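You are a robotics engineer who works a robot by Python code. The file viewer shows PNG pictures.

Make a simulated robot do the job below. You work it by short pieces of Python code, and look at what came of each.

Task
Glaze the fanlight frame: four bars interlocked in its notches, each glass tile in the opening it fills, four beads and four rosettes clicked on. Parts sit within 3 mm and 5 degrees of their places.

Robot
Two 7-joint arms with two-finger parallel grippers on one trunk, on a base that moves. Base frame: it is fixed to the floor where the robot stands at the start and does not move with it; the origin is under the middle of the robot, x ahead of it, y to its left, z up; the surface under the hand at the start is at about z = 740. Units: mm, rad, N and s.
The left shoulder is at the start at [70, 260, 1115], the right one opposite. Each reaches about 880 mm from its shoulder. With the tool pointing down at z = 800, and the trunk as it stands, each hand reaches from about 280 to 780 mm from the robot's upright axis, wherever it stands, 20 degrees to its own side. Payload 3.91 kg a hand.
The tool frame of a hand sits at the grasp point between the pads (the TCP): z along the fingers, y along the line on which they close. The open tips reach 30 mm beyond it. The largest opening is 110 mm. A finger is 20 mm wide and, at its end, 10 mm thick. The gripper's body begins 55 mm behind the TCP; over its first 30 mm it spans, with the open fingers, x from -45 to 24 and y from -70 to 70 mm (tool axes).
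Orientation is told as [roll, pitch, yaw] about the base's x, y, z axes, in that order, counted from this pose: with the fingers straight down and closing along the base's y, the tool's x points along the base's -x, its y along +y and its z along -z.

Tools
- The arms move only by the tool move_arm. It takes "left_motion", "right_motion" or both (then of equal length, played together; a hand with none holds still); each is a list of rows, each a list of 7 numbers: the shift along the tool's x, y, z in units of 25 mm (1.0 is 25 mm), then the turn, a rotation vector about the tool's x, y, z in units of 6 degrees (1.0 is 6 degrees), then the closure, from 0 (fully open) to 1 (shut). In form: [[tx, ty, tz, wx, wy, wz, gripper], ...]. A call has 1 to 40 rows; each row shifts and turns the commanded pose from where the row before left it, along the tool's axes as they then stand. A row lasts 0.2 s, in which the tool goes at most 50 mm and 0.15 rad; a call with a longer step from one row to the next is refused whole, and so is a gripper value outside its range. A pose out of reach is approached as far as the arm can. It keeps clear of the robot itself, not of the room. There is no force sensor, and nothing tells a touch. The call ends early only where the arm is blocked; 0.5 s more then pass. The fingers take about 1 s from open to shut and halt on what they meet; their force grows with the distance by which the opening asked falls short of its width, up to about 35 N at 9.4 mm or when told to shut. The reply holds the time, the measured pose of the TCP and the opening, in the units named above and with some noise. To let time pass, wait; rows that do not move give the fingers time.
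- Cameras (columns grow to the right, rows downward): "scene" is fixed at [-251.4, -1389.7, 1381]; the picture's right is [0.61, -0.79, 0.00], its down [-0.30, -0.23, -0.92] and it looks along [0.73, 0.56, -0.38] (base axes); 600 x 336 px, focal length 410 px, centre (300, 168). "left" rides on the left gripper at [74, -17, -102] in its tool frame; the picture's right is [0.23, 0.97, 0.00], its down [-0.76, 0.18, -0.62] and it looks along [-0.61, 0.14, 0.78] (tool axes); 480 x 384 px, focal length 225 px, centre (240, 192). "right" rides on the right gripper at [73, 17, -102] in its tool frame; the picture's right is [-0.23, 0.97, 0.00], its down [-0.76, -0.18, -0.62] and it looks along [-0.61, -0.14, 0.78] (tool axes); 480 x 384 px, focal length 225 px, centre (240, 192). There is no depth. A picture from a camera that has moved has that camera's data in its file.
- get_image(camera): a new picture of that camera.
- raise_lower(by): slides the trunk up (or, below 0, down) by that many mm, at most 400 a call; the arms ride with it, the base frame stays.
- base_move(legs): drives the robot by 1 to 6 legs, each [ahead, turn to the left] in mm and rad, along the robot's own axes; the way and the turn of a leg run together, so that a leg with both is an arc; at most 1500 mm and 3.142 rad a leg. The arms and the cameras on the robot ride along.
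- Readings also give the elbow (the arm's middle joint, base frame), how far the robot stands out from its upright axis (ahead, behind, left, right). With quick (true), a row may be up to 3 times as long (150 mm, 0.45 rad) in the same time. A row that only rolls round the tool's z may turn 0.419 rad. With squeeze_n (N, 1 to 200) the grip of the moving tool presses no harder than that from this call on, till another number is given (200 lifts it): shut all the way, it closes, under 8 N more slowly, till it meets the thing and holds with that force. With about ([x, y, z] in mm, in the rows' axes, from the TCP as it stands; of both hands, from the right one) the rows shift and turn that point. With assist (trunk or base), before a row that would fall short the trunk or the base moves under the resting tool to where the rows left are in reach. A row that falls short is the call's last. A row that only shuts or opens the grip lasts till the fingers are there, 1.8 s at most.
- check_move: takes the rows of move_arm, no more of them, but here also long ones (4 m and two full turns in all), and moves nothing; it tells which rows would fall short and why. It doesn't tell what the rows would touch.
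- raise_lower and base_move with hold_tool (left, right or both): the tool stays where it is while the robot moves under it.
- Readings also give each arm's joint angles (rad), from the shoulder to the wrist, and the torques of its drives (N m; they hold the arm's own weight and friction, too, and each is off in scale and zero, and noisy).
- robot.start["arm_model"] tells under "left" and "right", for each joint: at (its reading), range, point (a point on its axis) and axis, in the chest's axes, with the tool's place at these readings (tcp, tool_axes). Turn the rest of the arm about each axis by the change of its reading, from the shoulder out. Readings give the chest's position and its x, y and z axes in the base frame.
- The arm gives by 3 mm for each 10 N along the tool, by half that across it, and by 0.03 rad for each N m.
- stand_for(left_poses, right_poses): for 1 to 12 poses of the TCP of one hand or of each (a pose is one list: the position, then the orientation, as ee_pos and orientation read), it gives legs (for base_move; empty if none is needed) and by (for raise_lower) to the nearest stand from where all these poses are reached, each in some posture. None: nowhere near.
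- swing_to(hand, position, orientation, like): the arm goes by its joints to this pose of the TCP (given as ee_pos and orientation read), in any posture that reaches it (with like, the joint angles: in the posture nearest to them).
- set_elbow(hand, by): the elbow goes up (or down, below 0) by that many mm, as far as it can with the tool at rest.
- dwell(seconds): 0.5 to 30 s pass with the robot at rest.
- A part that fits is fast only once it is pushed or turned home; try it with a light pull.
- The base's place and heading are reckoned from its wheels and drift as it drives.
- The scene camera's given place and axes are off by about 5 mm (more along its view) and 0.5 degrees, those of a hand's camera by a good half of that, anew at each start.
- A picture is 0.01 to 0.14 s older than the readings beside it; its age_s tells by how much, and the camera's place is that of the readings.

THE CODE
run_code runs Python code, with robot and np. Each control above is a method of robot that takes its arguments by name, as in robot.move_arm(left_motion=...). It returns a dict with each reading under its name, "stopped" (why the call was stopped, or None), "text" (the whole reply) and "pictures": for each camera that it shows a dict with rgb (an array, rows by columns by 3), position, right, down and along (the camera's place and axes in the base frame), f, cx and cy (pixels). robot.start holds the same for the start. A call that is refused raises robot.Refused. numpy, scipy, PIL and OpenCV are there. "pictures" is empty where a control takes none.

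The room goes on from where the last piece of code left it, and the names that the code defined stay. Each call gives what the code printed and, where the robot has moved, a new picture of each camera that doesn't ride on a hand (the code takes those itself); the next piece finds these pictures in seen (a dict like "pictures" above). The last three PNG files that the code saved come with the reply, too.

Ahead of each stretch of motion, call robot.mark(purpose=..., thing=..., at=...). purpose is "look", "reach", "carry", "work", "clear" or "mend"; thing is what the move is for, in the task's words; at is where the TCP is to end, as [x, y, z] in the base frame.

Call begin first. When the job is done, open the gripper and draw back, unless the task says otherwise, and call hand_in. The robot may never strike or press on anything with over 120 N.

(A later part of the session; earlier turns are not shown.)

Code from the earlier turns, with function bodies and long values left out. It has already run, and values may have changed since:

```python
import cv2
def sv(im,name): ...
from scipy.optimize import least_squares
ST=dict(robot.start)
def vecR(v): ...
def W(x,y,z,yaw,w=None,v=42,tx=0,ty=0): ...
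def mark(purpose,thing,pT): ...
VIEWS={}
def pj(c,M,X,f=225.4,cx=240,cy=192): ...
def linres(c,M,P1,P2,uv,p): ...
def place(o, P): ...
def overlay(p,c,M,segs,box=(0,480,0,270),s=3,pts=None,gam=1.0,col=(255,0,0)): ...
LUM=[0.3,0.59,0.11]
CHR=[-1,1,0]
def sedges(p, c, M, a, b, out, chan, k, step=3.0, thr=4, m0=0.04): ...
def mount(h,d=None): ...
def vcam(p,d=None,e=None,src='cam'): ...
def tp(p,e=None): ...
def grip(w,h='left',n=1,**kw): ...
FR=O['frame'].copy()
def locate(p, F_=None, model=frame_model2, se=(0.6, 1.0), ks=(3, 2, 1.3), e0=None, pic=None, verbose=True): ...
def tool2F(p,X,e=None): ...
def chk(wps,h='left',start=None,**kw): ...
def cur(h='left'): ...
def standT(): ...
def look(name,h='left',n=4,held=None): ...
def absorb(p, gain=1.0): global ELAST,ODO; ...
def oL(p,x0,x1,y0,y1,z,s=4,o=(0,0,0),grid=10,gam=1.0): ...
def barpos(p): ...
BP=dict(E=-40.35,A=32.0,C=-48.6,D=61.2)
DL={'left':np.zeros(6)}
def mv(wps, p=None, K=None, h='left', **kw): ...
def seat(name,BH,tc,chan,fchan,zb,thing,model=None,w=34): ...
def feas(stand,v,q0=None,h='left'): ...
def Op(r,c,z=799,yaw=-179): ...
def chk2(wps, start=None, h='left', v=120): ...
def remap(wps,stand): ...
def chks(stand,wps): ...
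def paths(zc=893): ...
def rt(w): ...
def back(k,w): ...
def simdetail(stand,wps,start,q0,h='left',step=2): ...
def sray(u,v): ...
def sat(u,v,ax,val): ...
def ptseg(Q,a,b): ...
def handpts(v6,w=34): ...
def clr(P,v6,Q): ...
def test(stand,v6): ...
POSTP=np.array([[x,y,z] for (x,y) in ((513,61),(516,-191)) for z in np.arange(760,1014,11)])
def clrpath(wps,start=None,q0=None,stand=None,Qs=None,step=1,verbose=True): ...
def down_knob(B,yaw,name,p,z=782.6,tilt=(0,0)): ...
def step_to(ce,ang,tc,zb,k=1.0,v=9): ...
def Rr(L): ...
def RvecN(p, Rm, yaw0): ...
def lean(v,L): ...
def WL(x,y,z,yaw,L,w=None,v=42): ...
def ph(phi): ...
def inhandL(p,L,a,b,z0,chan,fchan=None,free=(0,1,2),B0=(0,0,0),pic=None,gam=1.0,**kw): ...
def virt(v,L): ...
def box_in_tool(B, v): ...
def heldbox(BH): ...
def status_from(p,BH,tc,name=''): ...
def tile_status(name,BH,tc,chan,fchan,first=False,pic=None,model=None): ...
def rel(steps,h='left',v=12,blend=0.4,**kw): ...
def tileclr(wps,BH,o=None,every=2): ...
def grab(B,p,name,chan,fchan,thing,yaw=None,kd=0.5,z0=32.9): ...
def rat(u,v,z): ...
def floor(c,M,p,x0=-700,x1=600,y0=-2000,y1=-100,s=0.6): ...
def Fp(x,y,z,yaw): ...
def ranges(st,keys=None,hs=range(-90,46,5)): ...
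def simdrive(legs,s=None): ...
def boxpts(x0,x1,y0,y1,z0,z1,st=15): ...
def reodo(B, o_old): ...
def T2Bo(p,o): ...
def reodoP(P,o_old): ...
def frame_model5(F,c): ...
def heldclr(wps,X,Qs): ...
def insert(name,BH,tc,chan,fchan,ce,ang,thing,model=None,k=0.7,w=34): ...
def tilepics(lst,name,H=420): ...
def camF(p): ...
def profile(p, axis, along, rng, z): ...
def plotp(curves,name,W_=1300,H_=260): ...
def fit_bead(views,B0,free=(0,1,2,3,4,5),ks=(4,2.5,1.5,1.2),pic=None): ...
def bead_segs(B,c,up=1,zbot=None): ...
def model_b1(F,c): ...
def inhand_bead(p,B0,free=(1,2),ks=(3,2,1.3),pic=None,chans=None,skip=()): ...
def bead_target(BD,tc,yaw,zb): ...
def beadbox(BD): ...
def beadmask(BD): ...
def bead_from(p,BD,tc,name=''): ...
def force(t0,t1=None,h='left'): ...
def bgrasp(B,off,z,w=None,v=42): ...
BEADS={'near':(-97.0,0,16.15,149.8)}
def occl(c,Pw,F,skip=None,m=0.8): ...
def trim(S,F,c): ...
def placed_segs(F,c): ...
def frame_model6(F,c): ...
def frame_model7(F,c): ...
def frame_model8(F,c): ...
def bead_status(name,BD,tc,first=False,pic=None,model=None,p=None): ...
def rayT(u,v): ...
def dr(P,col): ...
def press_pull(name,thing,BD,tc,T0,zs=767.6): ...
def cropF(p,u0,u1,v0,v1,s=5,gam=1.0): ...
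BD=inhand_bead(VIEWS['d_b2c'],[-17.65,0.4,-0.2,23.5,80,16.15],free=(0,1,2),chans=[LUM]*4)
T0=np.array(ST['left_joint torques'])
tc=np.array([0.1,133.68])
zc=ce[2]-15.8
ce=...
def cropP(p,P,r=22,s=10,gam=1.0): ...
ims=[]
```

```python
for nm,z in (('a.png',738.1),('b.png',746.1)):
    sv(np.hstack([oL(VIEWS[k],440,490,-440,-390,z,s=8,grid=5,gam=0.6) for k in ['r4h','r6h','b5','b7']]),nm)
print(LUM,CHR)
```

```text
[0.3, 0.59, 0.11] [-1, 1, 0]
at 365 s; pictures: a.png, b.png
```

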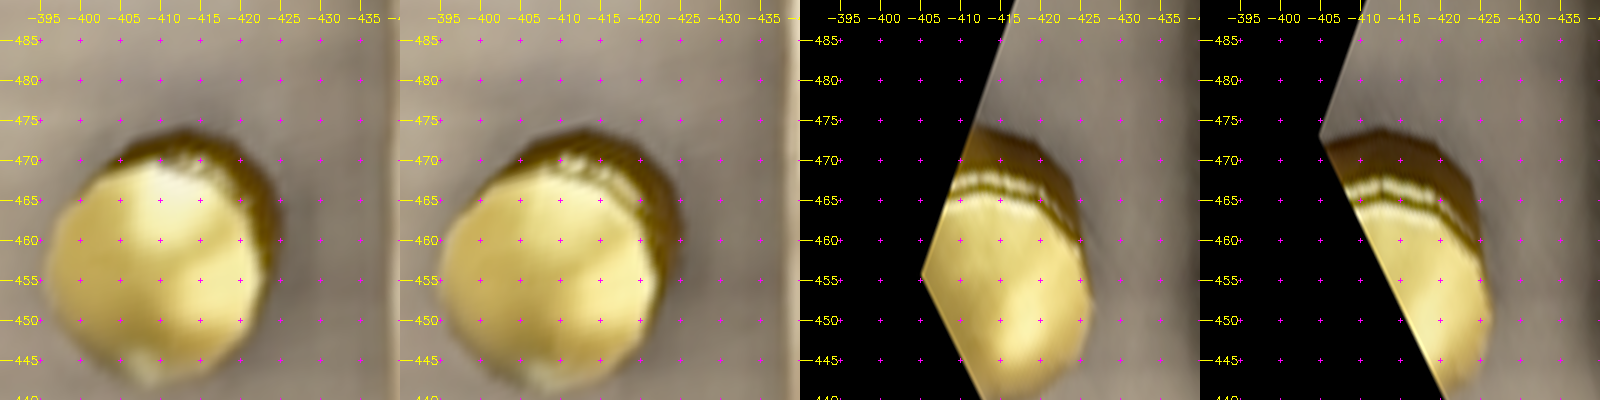

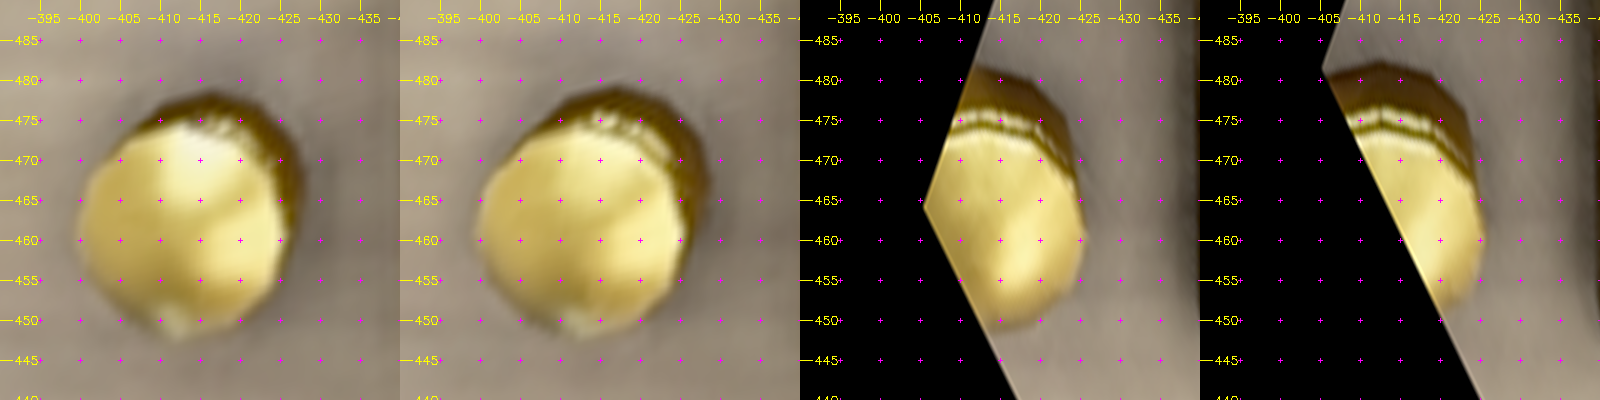

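```python
YEL=[0.7,0.3,-1.0]; HR=8.0; RR=13.0
def ros_segs(Rz_,c,up=1):
    # Rz_=[x,y,phi(deg of a vertex),z of top ring,R]; up=+1 in world, -1 in tool axes
    x,y,ph_,zt,R=Rz_[:5]; S=[]
    for i in range(12):
        a0,a1=np.deg2rad(ph_+30*i),np.deg2rad(ph_+30*i+30); am=(a0+a1)/2; n=np.array([np.cos(am),np.sin(am),0])
        P=lambda a,z: np.array([x+R*np.cos(a),y+R*np.sin(a),z])
        vis=(c-P(am,zt))@n/abs(c[2]-zt)
        S.append((P(a0,zt),P(a1,zt),n,LUM if vis>0.12 else (YEL if vis<0.0 else None)))
        S.append((P(a0,zt-up*HR),P(a1,zt-up*HR),-n,LUM if vis>0.2 else None))
    return S
def fit_ros(items,R0,free=(0,1,2),ks=(4,2.5,1.5,1.2),pic=None,up=1,bottom=True,verbose=True):
    R=np.array(R0,float); free=list(free)
    for kk in ks:
        U=[[sedges(p,c,M,s[0],s[1],s[2],s[3],kk,step=1.0,thr=4,m0=0.12) if s[3] is not None and (bottom or j%2==0) else np.zeros((0,2)) for j,s in enumerate(ros_segs(R,c,up))] for p,c,M in items]
        def f(x,parts=False):
            Rx=R.copy(); Rx[free]=x; r=[[linres(c,M,s[0],s[1],u,p) if len(u) else np.zeros(0) for s,u in zip(ros_segs(Rx,c,up),Uk)] for (p,c,M),Uk in zip(items,U)]
            return r if parts else np.concatenate([q for rr in r for q in rr]+[(x-np.array(R0)[free])*0.01])
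        s_=least_squares(f,R[free],loss='soft_l1',f_scale=0.25); R[free]=s_.x
    r=np.concatenate([q for rr in f(s_.x,True) for q in rr])
    if verbose: print('rosette',R,'n',len(r),'rms',round(float(np.sqrt(np.mean(r**2))),2))
    if pic:
        ims=[]
        for (p,c,M),Uk in zip(items,U):
            uv=pj(c,M,np.array([[R[0],R[1],R[3]]]),p['f'],p['cx'],p['cy'])[0]; u0=int(np.clip(uv[0]-40,0,400)); v0=int(np.clip(uv[1]-40,0,304))
            ims.append(overlay(p,c,M,[s[:2] for s in ros_segs(R,c,up) if s[3] is not None],box=(u0,u0+80,v0,v0+80),s=7,pts=np.vstack(Uk),gam=0.7))
        sv(np.hstack(ims),pic)
    return R,float(np.sqrt(np.mean(r**2)))
def wv(ks): return [(VIEWS[k],*vcam(VIEWS[k],None,VIEWS[k].get('e'),'avg')) for k in ks]
R1,_=fit_ros(wv(['r4h','r6h','b5']),[461,-412.5,0,746.1,13],free=(0,1,2,3,4),ks=(2.5,1.5,1.2),pic='a.png')
for ph0 in (0,10,20): R2,_=fit_ros(wv(['d_b2e','d_b2f','d_b2g']),[466,-307,ph0,746.1,13],free=(0,1,2),ks=(5,3,1.5,1.2),pic='b.png')
st=standT()
for nm,P in (('r1',R1),('r2',R2)):
    for yaw in (-135,-165,-195,-225):
        v6=np.array([P[0],P[1],770.8,yaw,0,0.]); ok,q,J=test((st[0],st[1],np.rad2deg(st[2]),st[3]),v6); print(nm,yaw,ok,q.round(2),clr(J,v6,POSTP).round())
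```

```text
rosette [ 461.58 -412.83   -1.35  746.25   12.72] n 238 rms 0.38
rosette [ 461.47 -304.16   -7.23  746.1    13.  ] n 6 rms 0.07
rosette [ 461.55 -304.09    4.76  746.1    13.  ] n 7 rms 0.15
rosette [ 461.45 -304.03   20.58  746.1    13.  ] n 6 rms 0.09
r1 -135 True [ 1.37  1.18 -1.77  1.38 -1.17 -0.   -0.84] [327. 182. 178. 186. 118.]
r1 -165 True [ 1.37  1.18 -1.78  1.38 -1.17 -0.   -1.36] [328. 182. 178. 186. 158.]
r1 -195 True [ 1.37  1.18 -1.78  1.38 -1.17  0.   -1.89] [328. 182. 178. 186. 173.]
r1 -225 True [ 1.38  1.18 -1.79  1.38 -1.17  0.   -2.41] [328. 182. 178. 186. 158.]
r2 -135 True [ 1.4   1.01 -1.97  0.72 -1.12  0.34 -1.24] [300.  96.  76.  84.  14.]
r2 -165 True [ 1.4   1.01 -1.98  0.72 -1.12  0.34 -1.76] [300.  97.  76.  84.  57.]
r2 -195 True [ 1.41  1.01 -1.99  0.73 -1.11  0.34 -2.27] [300.  97.  76.  84.  68.]
r2 -225 True [ 1.42  1.01 -2.02  0.73 -1.1   0.36 -2.78] [301.  98.  76.  84.  64.]
at 365 s; pictures: a.png, b.png
```

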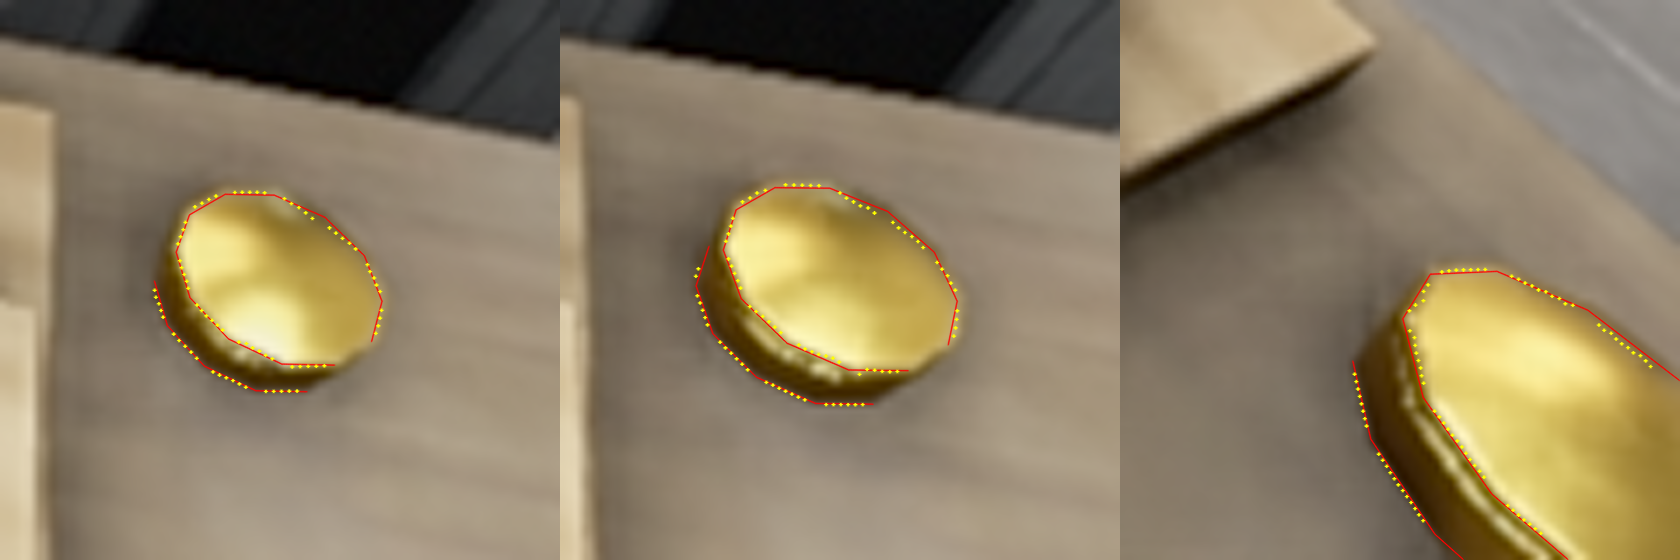

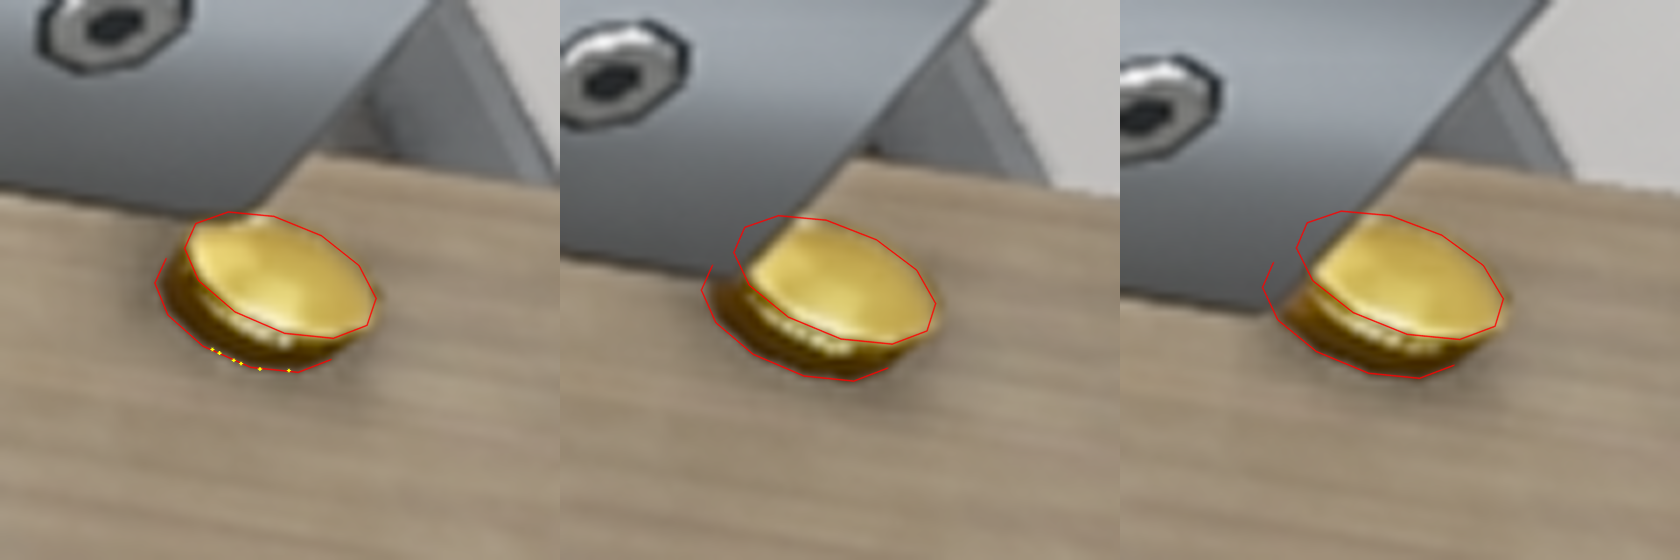

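```python
c=cur()
sv(np.hstack([oL(VIEWS[k],430,520,-480,-390,750,s=6,grid=10) for k in ['r4h','r6h']]),'c.png')
wps=[W(c[0],c[1],c[2]+28,c[3],w=41,v=22),W(540,-450,840,-150,w=38),W(R1[0]+3,R1[1]-1,822,-108),W(R1[0],R1[1],796,-106.3,v=20)]
clrpath(wps,Qs={'post':POSTP}); print(chk(wps+[W(R1[0],R1[1],771,-106.3)]))
mark('clear','short bead (left)',np.r_[c[0],c[1],c[2]+28])
grip(41)
mark('reach','rosette 1',np.r_[R1[:2],771])
DL['left']=np.zeros(6)
r=mv(wps,extra=1)
p=look('d_r1'); print(tp(p))
Ra,_=fit_ros(wv(['d_r1']),R1,free=(0,1,2),ks=(6,4,2.5,1.5,1.2),pic='a.png')
Rb,_=fit_ros(wv(['d_r1']),Ra,free=(0,1,2,3),ks=(1.5,1.2))
sv(overlay(p,*vcam(p,None,None,'avg'),[s[:2] for s in frame_model8(FR,vcam(p,None,None,'avg')[0])]),'b.png')
```

```text
bad [] maxq2 1.21 margin [1.29, 1.24, 0.52, 1.07, 0.21, 1.83, 1.57] wall 819
   {'post': [305, 187, 178, 186, 121]} end q [1.46, 1.2, -1.82, 1.42, -1.22, 0.01, -0.32] P [[245, -453, 1143], [462, -414, 1064], [462, -413, 986]]
(15, 'every row is in reach')
left t 366.2 T [ 592.74 -472.03  803.7  -179.53   -0.11   -0.06] w 41.5 q [1.635, 0.824, -2.149, 1.22, -1.08, 0.22, -1.388] elb [ 378. -505. 1170.] chest 1169.2
rows 15 err [-3.97, 1.29, -0.6, -0.18, -0.2, -0.06]
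left t 369.3 T [ 457.62 -411.54  795.4  -106.48   -0.2    -0.06] w 38.2 q [1.571, 1.199, -2.0, 1.438, -1.141, 0.058, -0.298] elb [ 246. -455. 1158.] chest 1170.3
[ 457.44 -411.37  796.3  -106.52   -0.16   -0.07]
rosette [ 461.75 -411.15    2.58  746.25   12.72] n 92 rms 0.35
rosette [ 461.69 -410.18   -1.2   748.28   12.72] n 89 rms 0.21
at 369 s; pictures: scene, c.png, a.png, b.png
```

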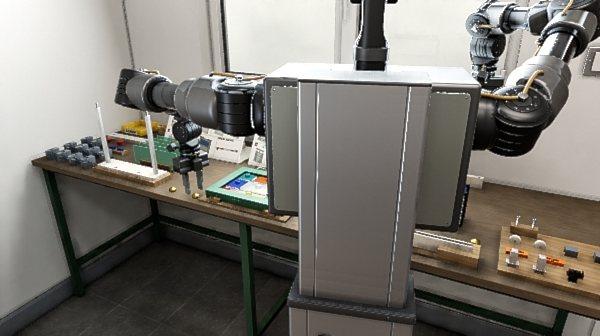

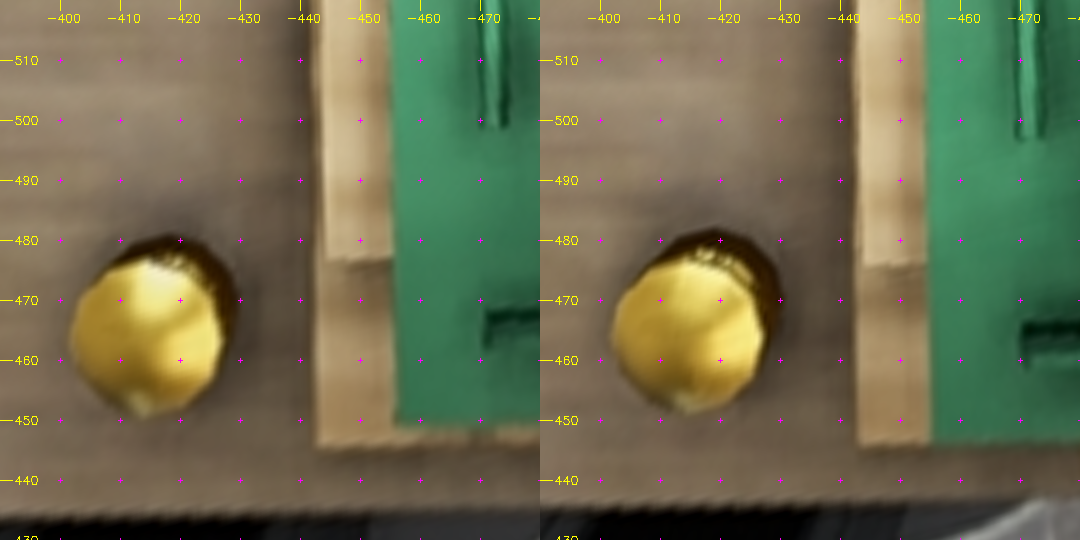

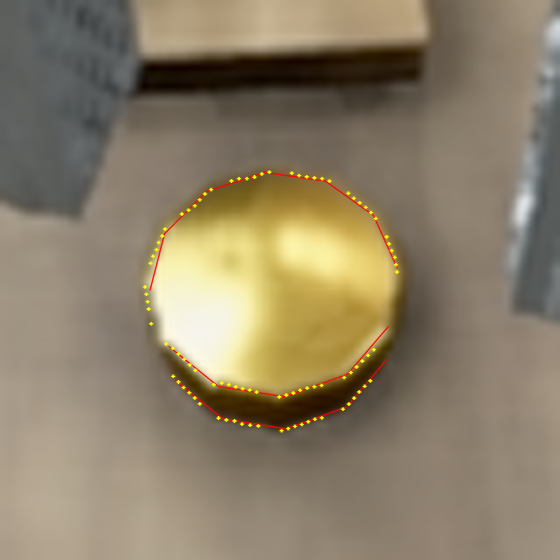

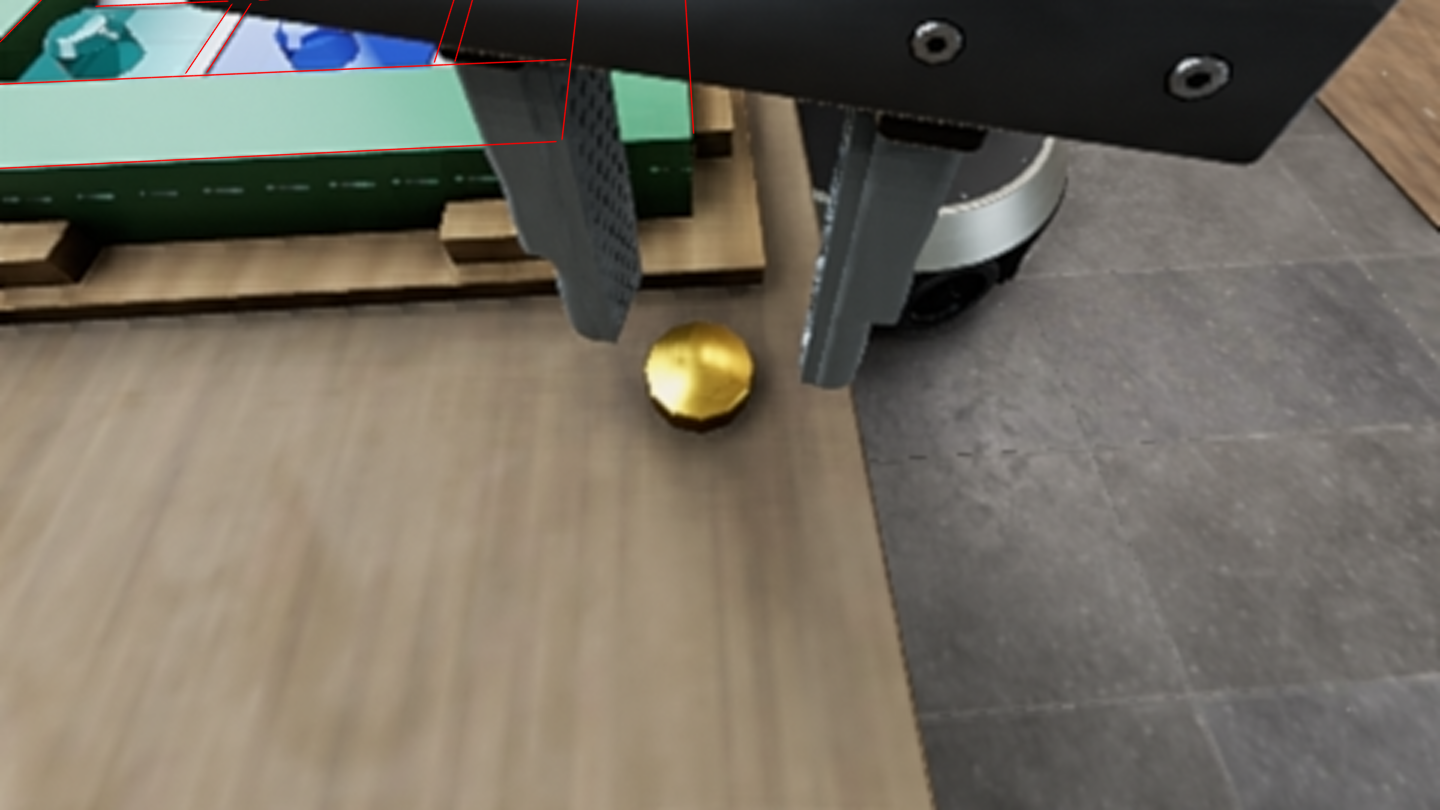

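```python
RR=12.9
Ra,_=fit_ros(wv(['d_r1']),[461.7,-411.1,-1.2,746.2,RR],free=(0,1,2),ks=(1.5,1.2))
yaw=Ra[2]-105
r=mv([W(Ra[0],Ra[1],784,yaw,v=12),W(Ra[0],Ra[1],771.3,yaw,v=10)],p=VIEWS['d_r1'],extra=1)
p=look('d_r1b'); v=tp(p); print(v)
Rb,_=fit_ros(wv(['d_r1b']),Ra,free=(0,1,2),ks=(4,2.5,1.5,1.2),pic='a.png')
Rc,_=fit_ros(wv(['d_r1b']),Rb,free=(0,1,2,3),ks=(1.5,1.2))
print('in tool',(Rb[:2]-v[:2])@vecR(v)[:2,:2],v[2]-Rb[3],v[2]-Rc[3])
sv(overlay(p,*vcam(p,None,None,'avg'),[]),'b.png')
```

```text
rosette [ 461.71 -411.23   -1.31  746.2    12.9 ] n 89 rms 0.22
rows 6 err [-2.17, -0.87, -0.8, 0.17, -0.11, 0.03]
left t 370.6 T [ 459.54 -412.1   770.5  -106.14   -0.11    0.03] w 38.2 q [1.503, 1.173, -2.004, 1.396, -1.077, 0.059, -0.298] elb [ 254. -456. 1147.] chest 1170.3
[ 459.06 -411.63  770.86 -106.08   -0.17    0.04]
rosette [ 461.74 -411.22   -0.41  746.2    12.9 ] n 88 rms 0.25
rosette [ 461.78 -410.85   -0.41  746.87   12.9 ] n 88 rms 0.24
in tool [1.14 2.46] 24.66072181435129 23.992228141286432
at 371 s; pictures: scene, a.png, b.png
```

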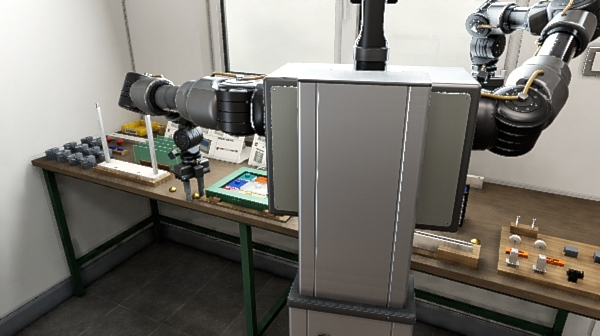

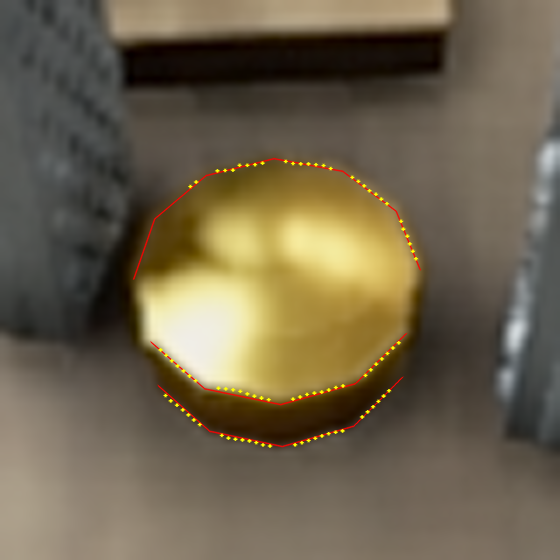

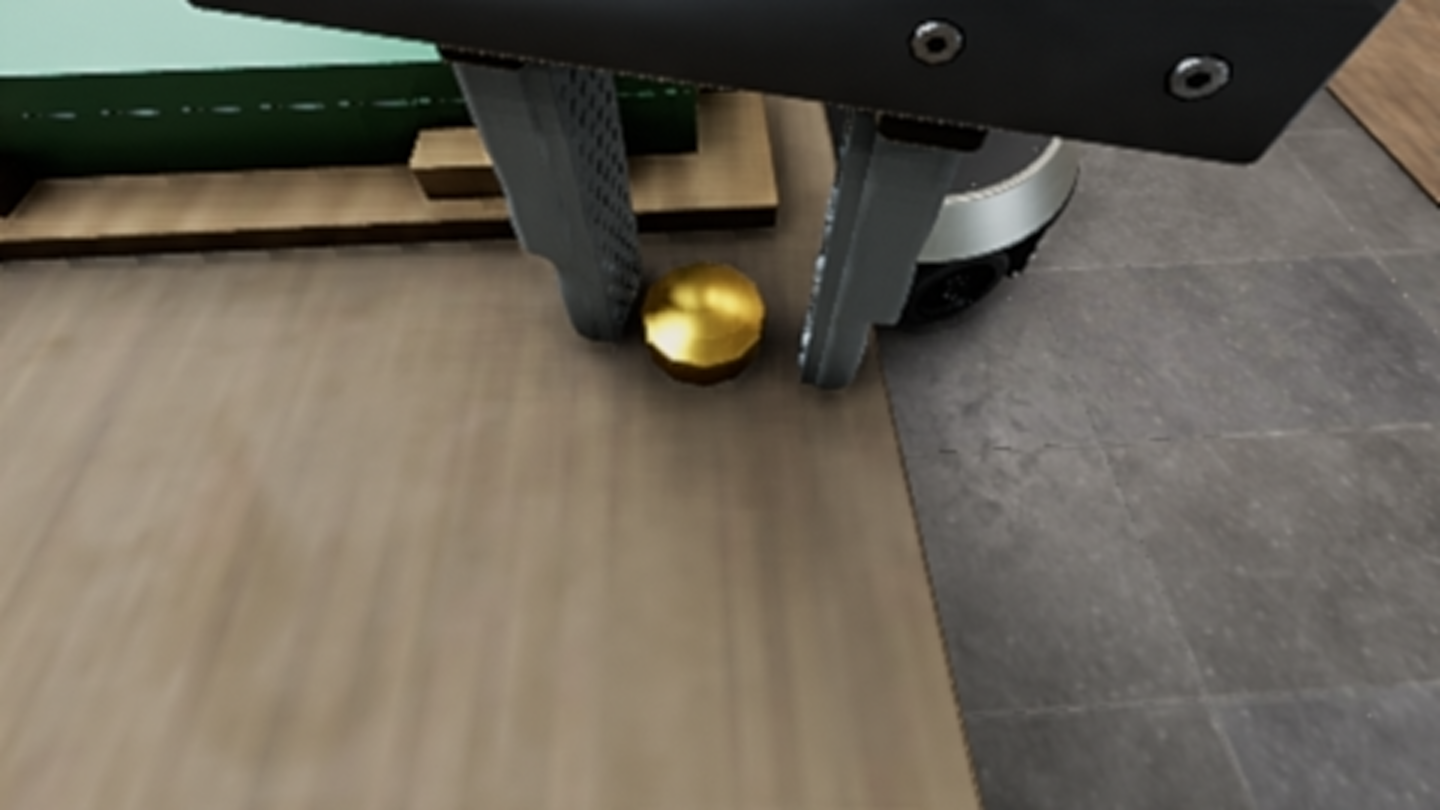

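```python
grip(0)
def inhand_ros(p,R0,free=(0,1,2),pic=None,ks=(3,2,1.3),bottom=True):
    c,M=mount('left'); q=dict(p); m=np.zeros((384,480),np.uint8); w=p['w']
    for s in (-1,1):
        P=[[x,s*(w/2+y),z] for x in (-11,11) for (y,z) in [(-0.3,32),(10,32),(17,8),(19,-50),(-0.3,-50)]]
        cv2.fillConvexPoly(m,cv2.convexHull(np.round(pj(c,M,P)).astype(np.int32)),1)
    q['mask']=m
    return fit_ros([(q,c,M)],R0,free=free,ks=ks,pic=pic,up=-1,bottom=bottom)[0]
p=look('d_r1c'); print(tp(p))
RD=inhand_ros(p,[1.1,0.2,15,24.3,RR],pic='a.png'); inhand_ros(p,RD,free=(0,1,2,3),ks=(1.5,1.2)); inhand_ros(p,RD,free=(0,1,2),ks=(1.5,1.2),bottom=False)
print(BP)
```

```text
left t 371.1 T [ 460.09 -413.67  771.   -106.14   -0.11    0.03] w 24.5 q [1.504, 1.173, -2.002, 1.396, -1.079, 0.061, -0.298] elb [ 254. -456. 1147.] chest 1170.3
[ 459.87 -412.76  771.96 -106.14   -0.16    0.06]
rosette [ 1.66  0.04 14.18 24.3  12.9 ] n 74 rms 0.27
rosette [ 1.47  0.08 13.97 24.65 12.9 ] n 74 rms 0.27
rosette [ 1.54  0.07 14.1  24.3  12.9 ] n 48 rms 0.27
{'E': -40.35, 'A': 32.0, 'C': -48.6, 'D': 61.2}
at 371 s; pictures: scene, a.png
```

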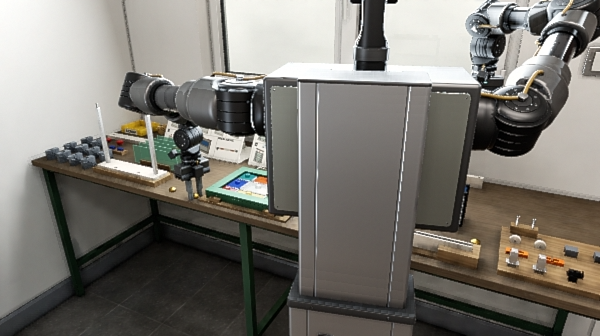

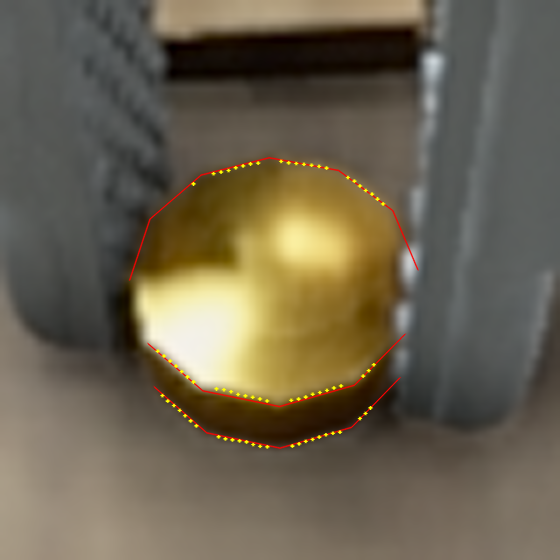

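```python
RD=np.array([1.5,0.1,14.1,24.6,RR])
PIN={'nl':(-40.35,61.2),'nr':(-40.35,-48.6),'fl':(32.0,61.2),'fr':(32.0,-48.6)}
def pinview(k,pn,z,s=16,r=8): 
    x,y=PIN[pn]; im=oL(VIEWS[k],x-r,x+r,y-r,y+r,z,s=s,o=FR[:3],grid=1000).copy(); n=im.shape[0]
    cv2.circle(im,(n//2,n//2),int(1.7*s),(255,0,0),1); cv2.circle(im,(n//2,n//2),1,(255,0,0),-1); cv2.putText(im,k+' '+pn,(2,n-4),0,0.45,(0,0,255),1); return im
rows=[]
for pn,ks in {'nl':['d_b1k','d_b1i','d_b2d','e_b1'],'nr':['d_b1k','d_b4g','d_b3e','d_b2e'],'fl':['d_b2e','d_b2q','d_b2g','d_b2f'],'fr':['d_b3e','d_b3u','d_b4g','e_b1']}.items():
    rows.append(np.hstack([pinview(k,pn,772.7) for k in ks]))
sv(np.vstack(rows),'a.png')
```

```text
at 371 s; pictures: a.png
```

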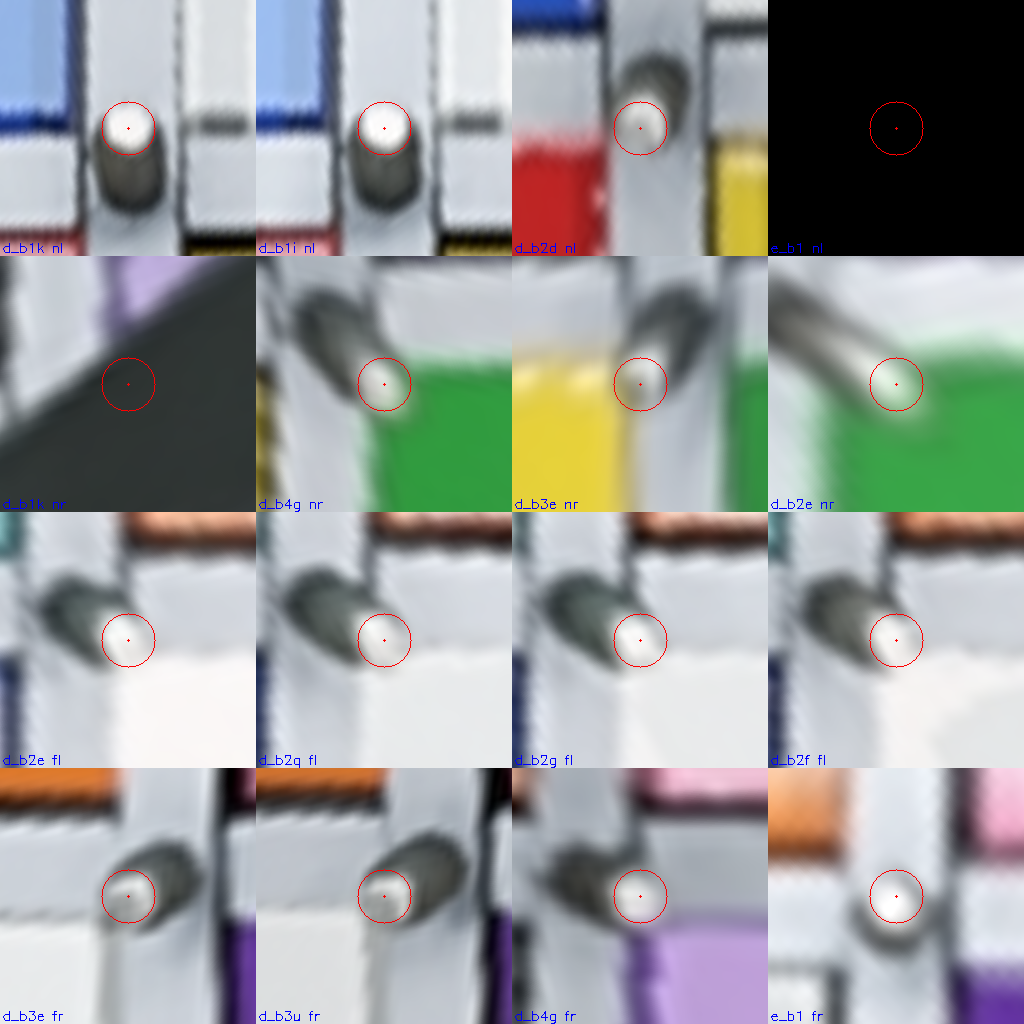

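```python
ROS_ON=[]
def rosmask(RD):
    t=np.linspace(0,2*np.pi,13)[:-1]
    return [np.vstack([np.c_[RD[0]+14*np.cos(t),RD[1]+14*np.sin(t),np.full(12,z)] for z in (RD[3]-1,RD[3]+HR)])]
def ros_target(RD,tc,yaw0,zb):
    y=FR[2]+RD[2]-180; y=y+30*round((yaw0-y)/30); Rm=vecR([0,0,0,y,0,0]); c=place(FR,[tc[0],tc[1],zb]); return np.r_[c-Rm@[RD[0],RD[1],RD[3]+HR],y]
def ros_from(p,RD,tc,name=''):
    ce=tool2F(p,[[RD[0],RD[1],RD[3]+HR]])[0]; v=tp(p,p['e']); ang=(180+v[3]-RD[2]-FR[2]+15)%30-15
    print(name,'off',ce[:2]-tc,'ang %.2f'%ang,'z bottom %.2f'%ce[2],'tilt',v[4:],'w',ST['left_width']); return ce,ang
def frame_model9(F,c):
    S=frame_model8(F,c); out=[]
    for s in S:   # leave out stretches near rosettes already on
        X=np.linspace(s[0],s[1],60); h=np.zeros(60,bool)
        for pn in ROS_ON:
            P=place(F[:3],[*PIN[pn],766.7]); t=(774.7-X[:,2:3])/(c[2]-X[:,2:3]); Xt=X+(c-X)*t
            h|=(np.linalg.norm(X[:,:2]-P[:2],axis=1)<16)&(X[:,2]<770); h|=(np.linalg.norm(Xt[:,:2]-P[:2],axis=1)<16)&(X[:,2]<770)
        if h.all(): continue
        i=np.flatnonzero(~h); r=max(np.split(i,np.flatnonzero(np.diff(i)>1)+1),key=len)
        if np.linalg.norm(X[r[-1]]-X[r[0]])>8: out.append((X[r[0]],X[r[-1]])+tuple(s[2:]))
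    return out
def ros_status(name,RD,tc,first=False,pic=None,p=None):
    p=look(name,held=rosmask(RD)) if p is None else p
    if first: locate(p,se=(6,6,0.9,1.2,1.2,10),ks=(3,2.5,1.5),model=frame_model9,pic=pic)
    else: locate(p,se=(1.5,1.5,0.9,2,2,3),ks=(2.5,1.5),model=frame_model9,pic=pic)
    return (p,*ros_from(p,RD,tc,name))
tc=np.array(PIN['nl']); tg=ros_target(RD,tc,-105,783); print(tg); c=cur()
mark('carry','rosette 1',ros_target(RD,tc,-105,766.7))
wps=[W(c[0],c[1],c[2]+22,c[3],v=20),W(c[0]+6,c[1]-8,835,c[3]),W(tg[0]-5,tg[1]+10,835,tg[3]),W(*tg,v=20)]
r=mv(wps,extra=1)
p,ce,ang=ros_status('d_r1d',RD,tc,first=True,pic='a.png')
Rh=inhand_ros(p,RD,pic='b.png',bottom=False)
```

```text
[ 534.44 -548.13  815.6  -105.12]
rows 10 err [0.75, 1.68, 0.4, 0.13, 0.14, -0.16]
left t 373.4 T [ 535.19 -546.45  816.   -104.99    0.14   -0.16] w 24.5 q [1.576, 0.99, -1.915, 1.691, -1.23, -0.038, 0.173] elb [ 325. -478. 1161.] chest 1170.4
locate e [-0.77 -0.28 -0.15 -0.63  2.01  0.67] sd [0.07 0.07 0.08 0.82 0.82 0.63] n 495 med|r| 0.2
d_r1d off [0.   1.46] ang 0.23 z bottom 783.10 tilt [ 0.04 -0.04] w 24.5
rosette [ 1.27  0.07 13.67 24.6  12.9 ] n 38 rms 0.5
at 373 s; pictures: scene, a.png, b.png
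```

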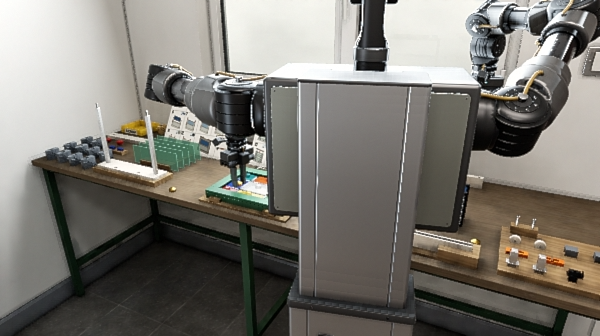

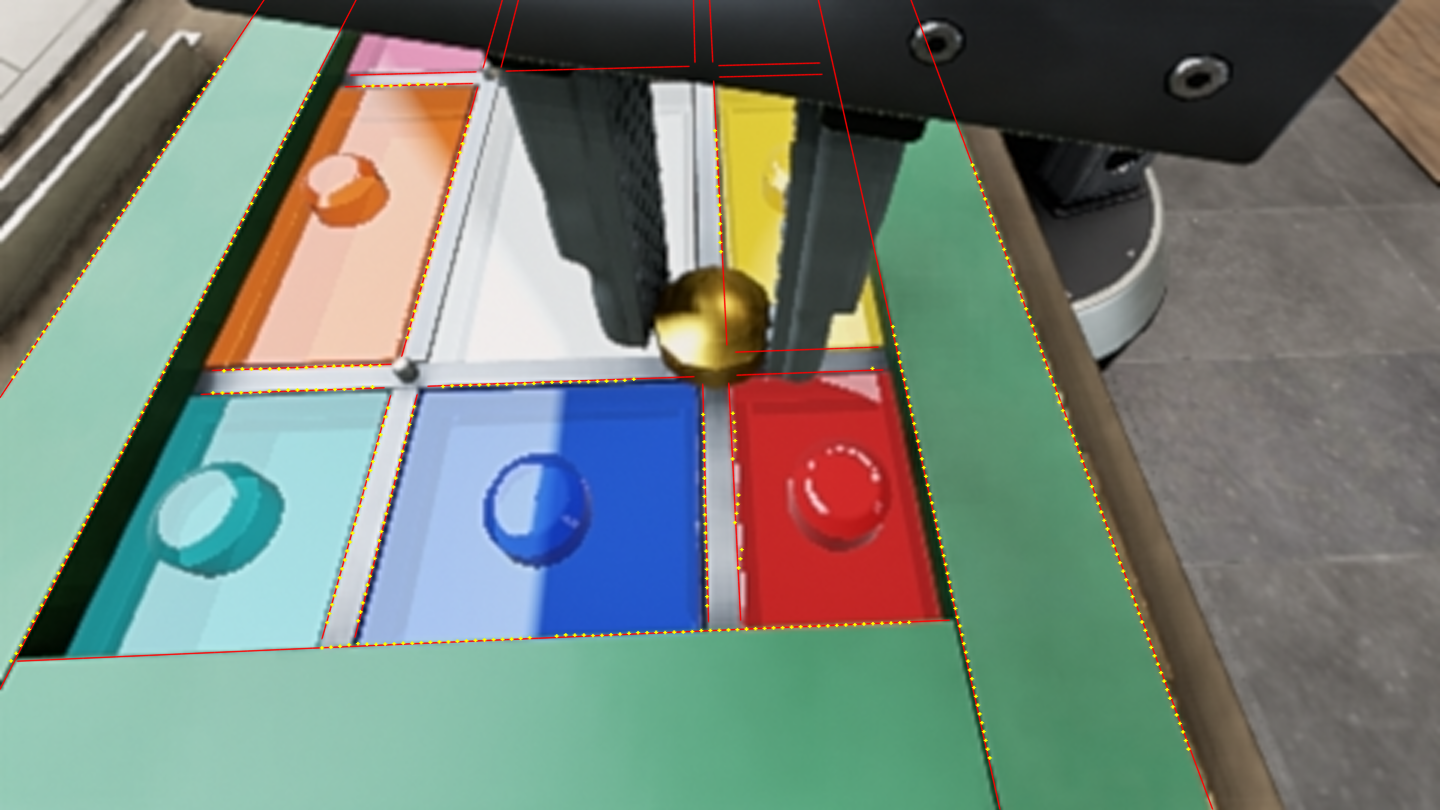

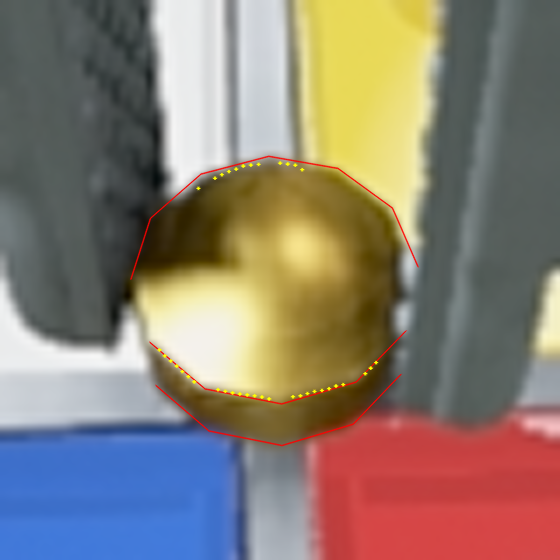

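```python
absorb(p)
step_to(ce,ang,tc,774.5,k=0.8,v=8)
p,ce,ang=ros_status('d_r1e',RD,tc,pic='a.png')
```

```text
rows 3 err [0.17, 0.2, -2.9, -0.22, -0.1, -0.15]
left t 374.2 T [ 534.59 -547.7   804.5  -105.35   -0.1    -0.15] w 24.5 q [1.553, 0.983, -1.918, 1.681, -1.211, -0.049, 0.161] elb [ 325. -476. 1155.] chest 1170.4
locate e [ 0.38  0.39  0.4  -0.95  3.76 -0.08] sd [0.07 0.07 0.09 1.18 0.98 0.61] n 478 med|r| 0.21
d_r1e off [0.22 0.26] ang -0.28 z bottom 772.86 tilt [-0.08  0.08] w 24.5
at 374 s; pictures: scene, a.png
```

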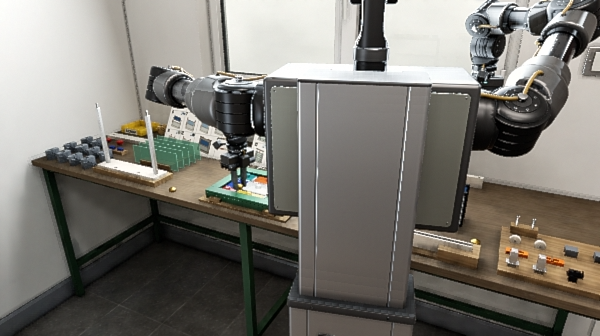

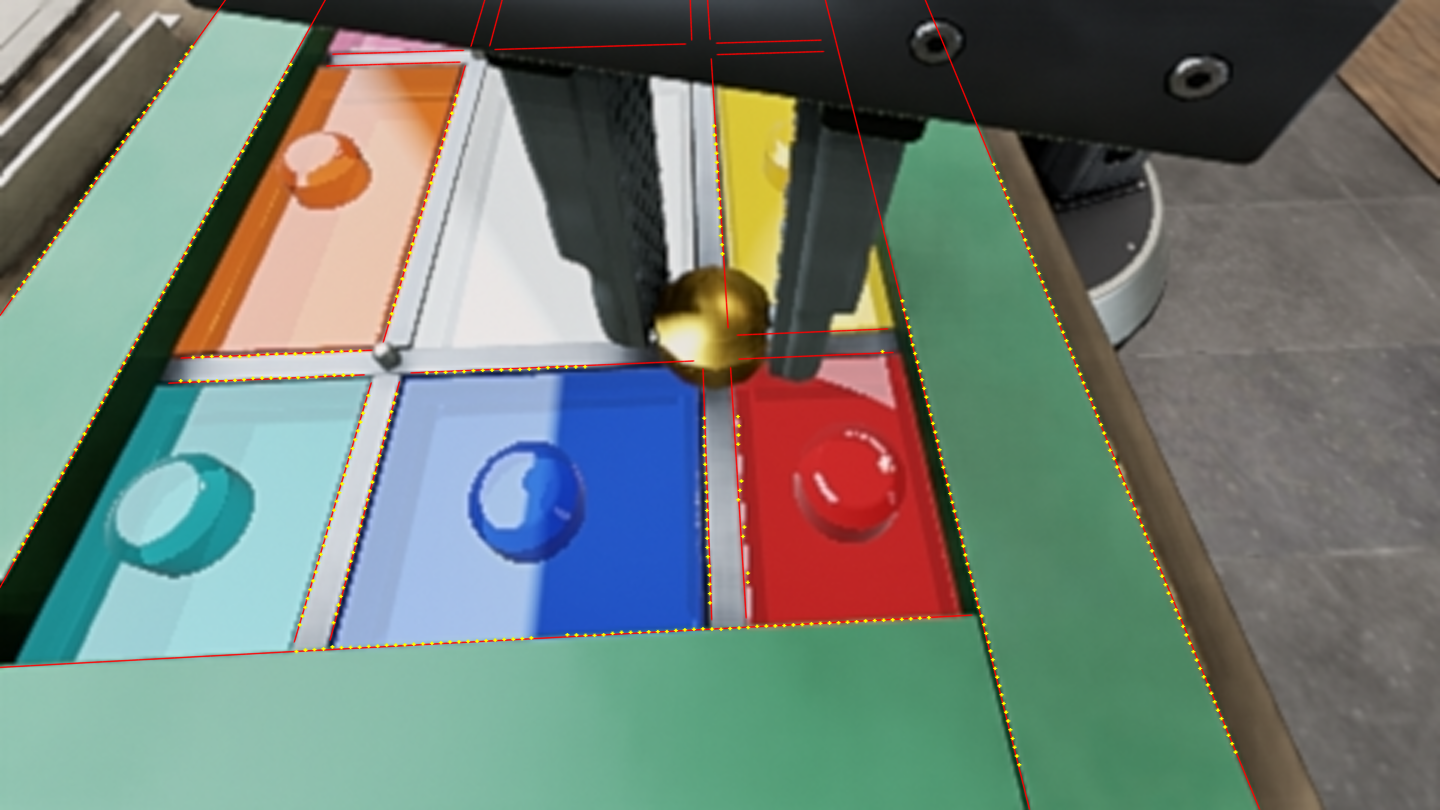

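```python
T0=np.array(ST['left_joint torques']); zc=767.3
rel([(-0.1,-0.1,-2),(-0.1,-0.1,zc-ce[2])],v=4,extra=1); print(force(T0))
p,ce,ang=ros_status('d_r1f',RD,tc,pic='a.png')
```

```text
rows 4 err [0.4, -0.79, 3.06, -0.0, 0.01, -0.18]
left t 375.0 T [ 534.89 -548.59  802.   -105.35    0.01   -0.18] w 24.5 q [1.562, 0.974, -1.95, 1.677, -1.187, -0.047, 0.164] elb [ 328. -477. 1156.] chest 1171.5
[ 0.72  0.2  -1.23 -0.16  0.11  0.03]
locate e [ 0.62 -0.17  0.07 -0.5   3.38 -0.34] sd [0.06 0.06 0.08 1.15 0.96 0.61] n 477 med|r| 0.2
d_r1f off [ 0.25 -0.19] ang -0.24 z bottom 769.54 tilt [0.02 0.1 ] w 24.5
at 375 s; pictures: scene, a.png
```

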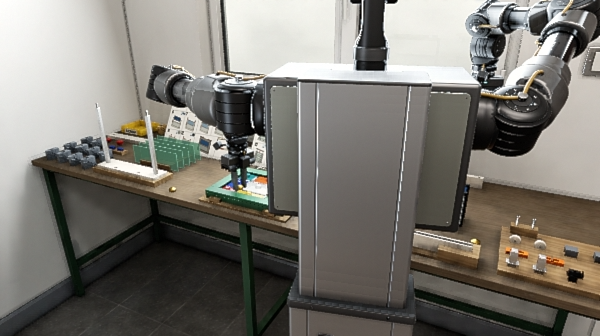

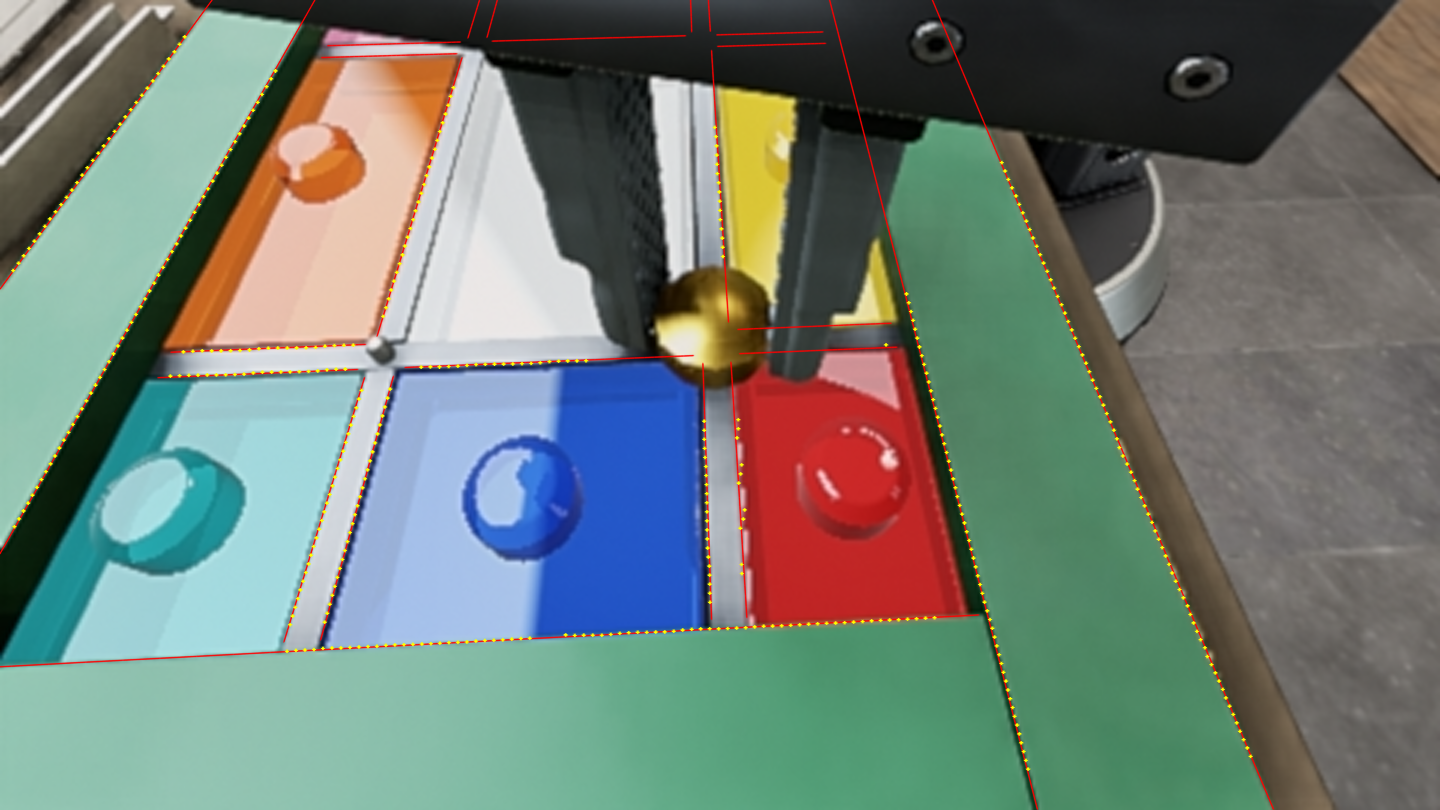

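```python
mark('work','rosette 1: press home',cur())
z0=ce[2]; zc=z0-12.0
rel([(0,0,-3),(0,0,-12.0)],v=5,extra=2); f1=force(T0); print('press',f1)
p,ce,ang=ros_status('d_r1p',RD,tc,pic='b.png')
Rh=inhand_ros(p,RD,pic='c.png',bottom=False)
if ce[2]<767.6:
    mark('work','rosette 1: light pull to check the click',cur())
    rel([(0,0,7),(0,0,ce[2]-zc+3.5)],v=6,extra=2); print('pull',force(T0))
    p,ce,ang=ros_status('d_r1q',RD,tc,pic='a.png')
```

```text
rows 6 err [-0.65, -0.56, 9.5, -0.0, 0.57, -0.51]
left t 376.3 T [ 534.24 -549.16  799.5  -105.36    0.57   -0.51] w 24.5 q [1.552, 0.972, -1.948, 1.669, -1.178, -0.058, 0.157] elb [ 330. -479. 1155.] chest 1171.8
press [  1.63  -3.36 -23.87  -0.15   0.01   0.04]
locate e [ 0.42  0.47  0.21 -2.05  3.21 -0.17] sd [0.06 0.06 0.08 1.15 0.97 0.6 ] n 479 med|r| 0.21
d_r1p off [0.15 0.12] ang -0.27 z bottom 767.14 tilt [ 0.46 -0.27] w 24.5
rosette [ 1.03  0.26 14.86 24.6  12.9 ] n 39 rms 0.28
rows 5 err [0.05, 0.19, -13.1, -0.11, -0.1, -0.15]
left t 377.4 T [ 534.29 -548.96  799.5  -105.47   -0.1    -0.15] w 24.5 q [1.553, 0.977, -1.943, 1.676, -1.185, -0.051, 0.159] elb [ 330. -478. 1155.] chest 1171.4
pull [ 2.44  0.86  3.51  0.01  0.18 -0.  ]
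locate e [ 0.52  0.79 -0.64 -0.61  3.02  0.32] sd [0.06 0.06 0.08 1.13 0.96 0.61] n 478 med|r| 0.19
d_r1q off [0.12 0.07] ang -0.29 z bottom 767.15 tilt [-0.12  0.05] w 24.5
at 377 s; pictures: scene, b.png, c.png, a.png
```

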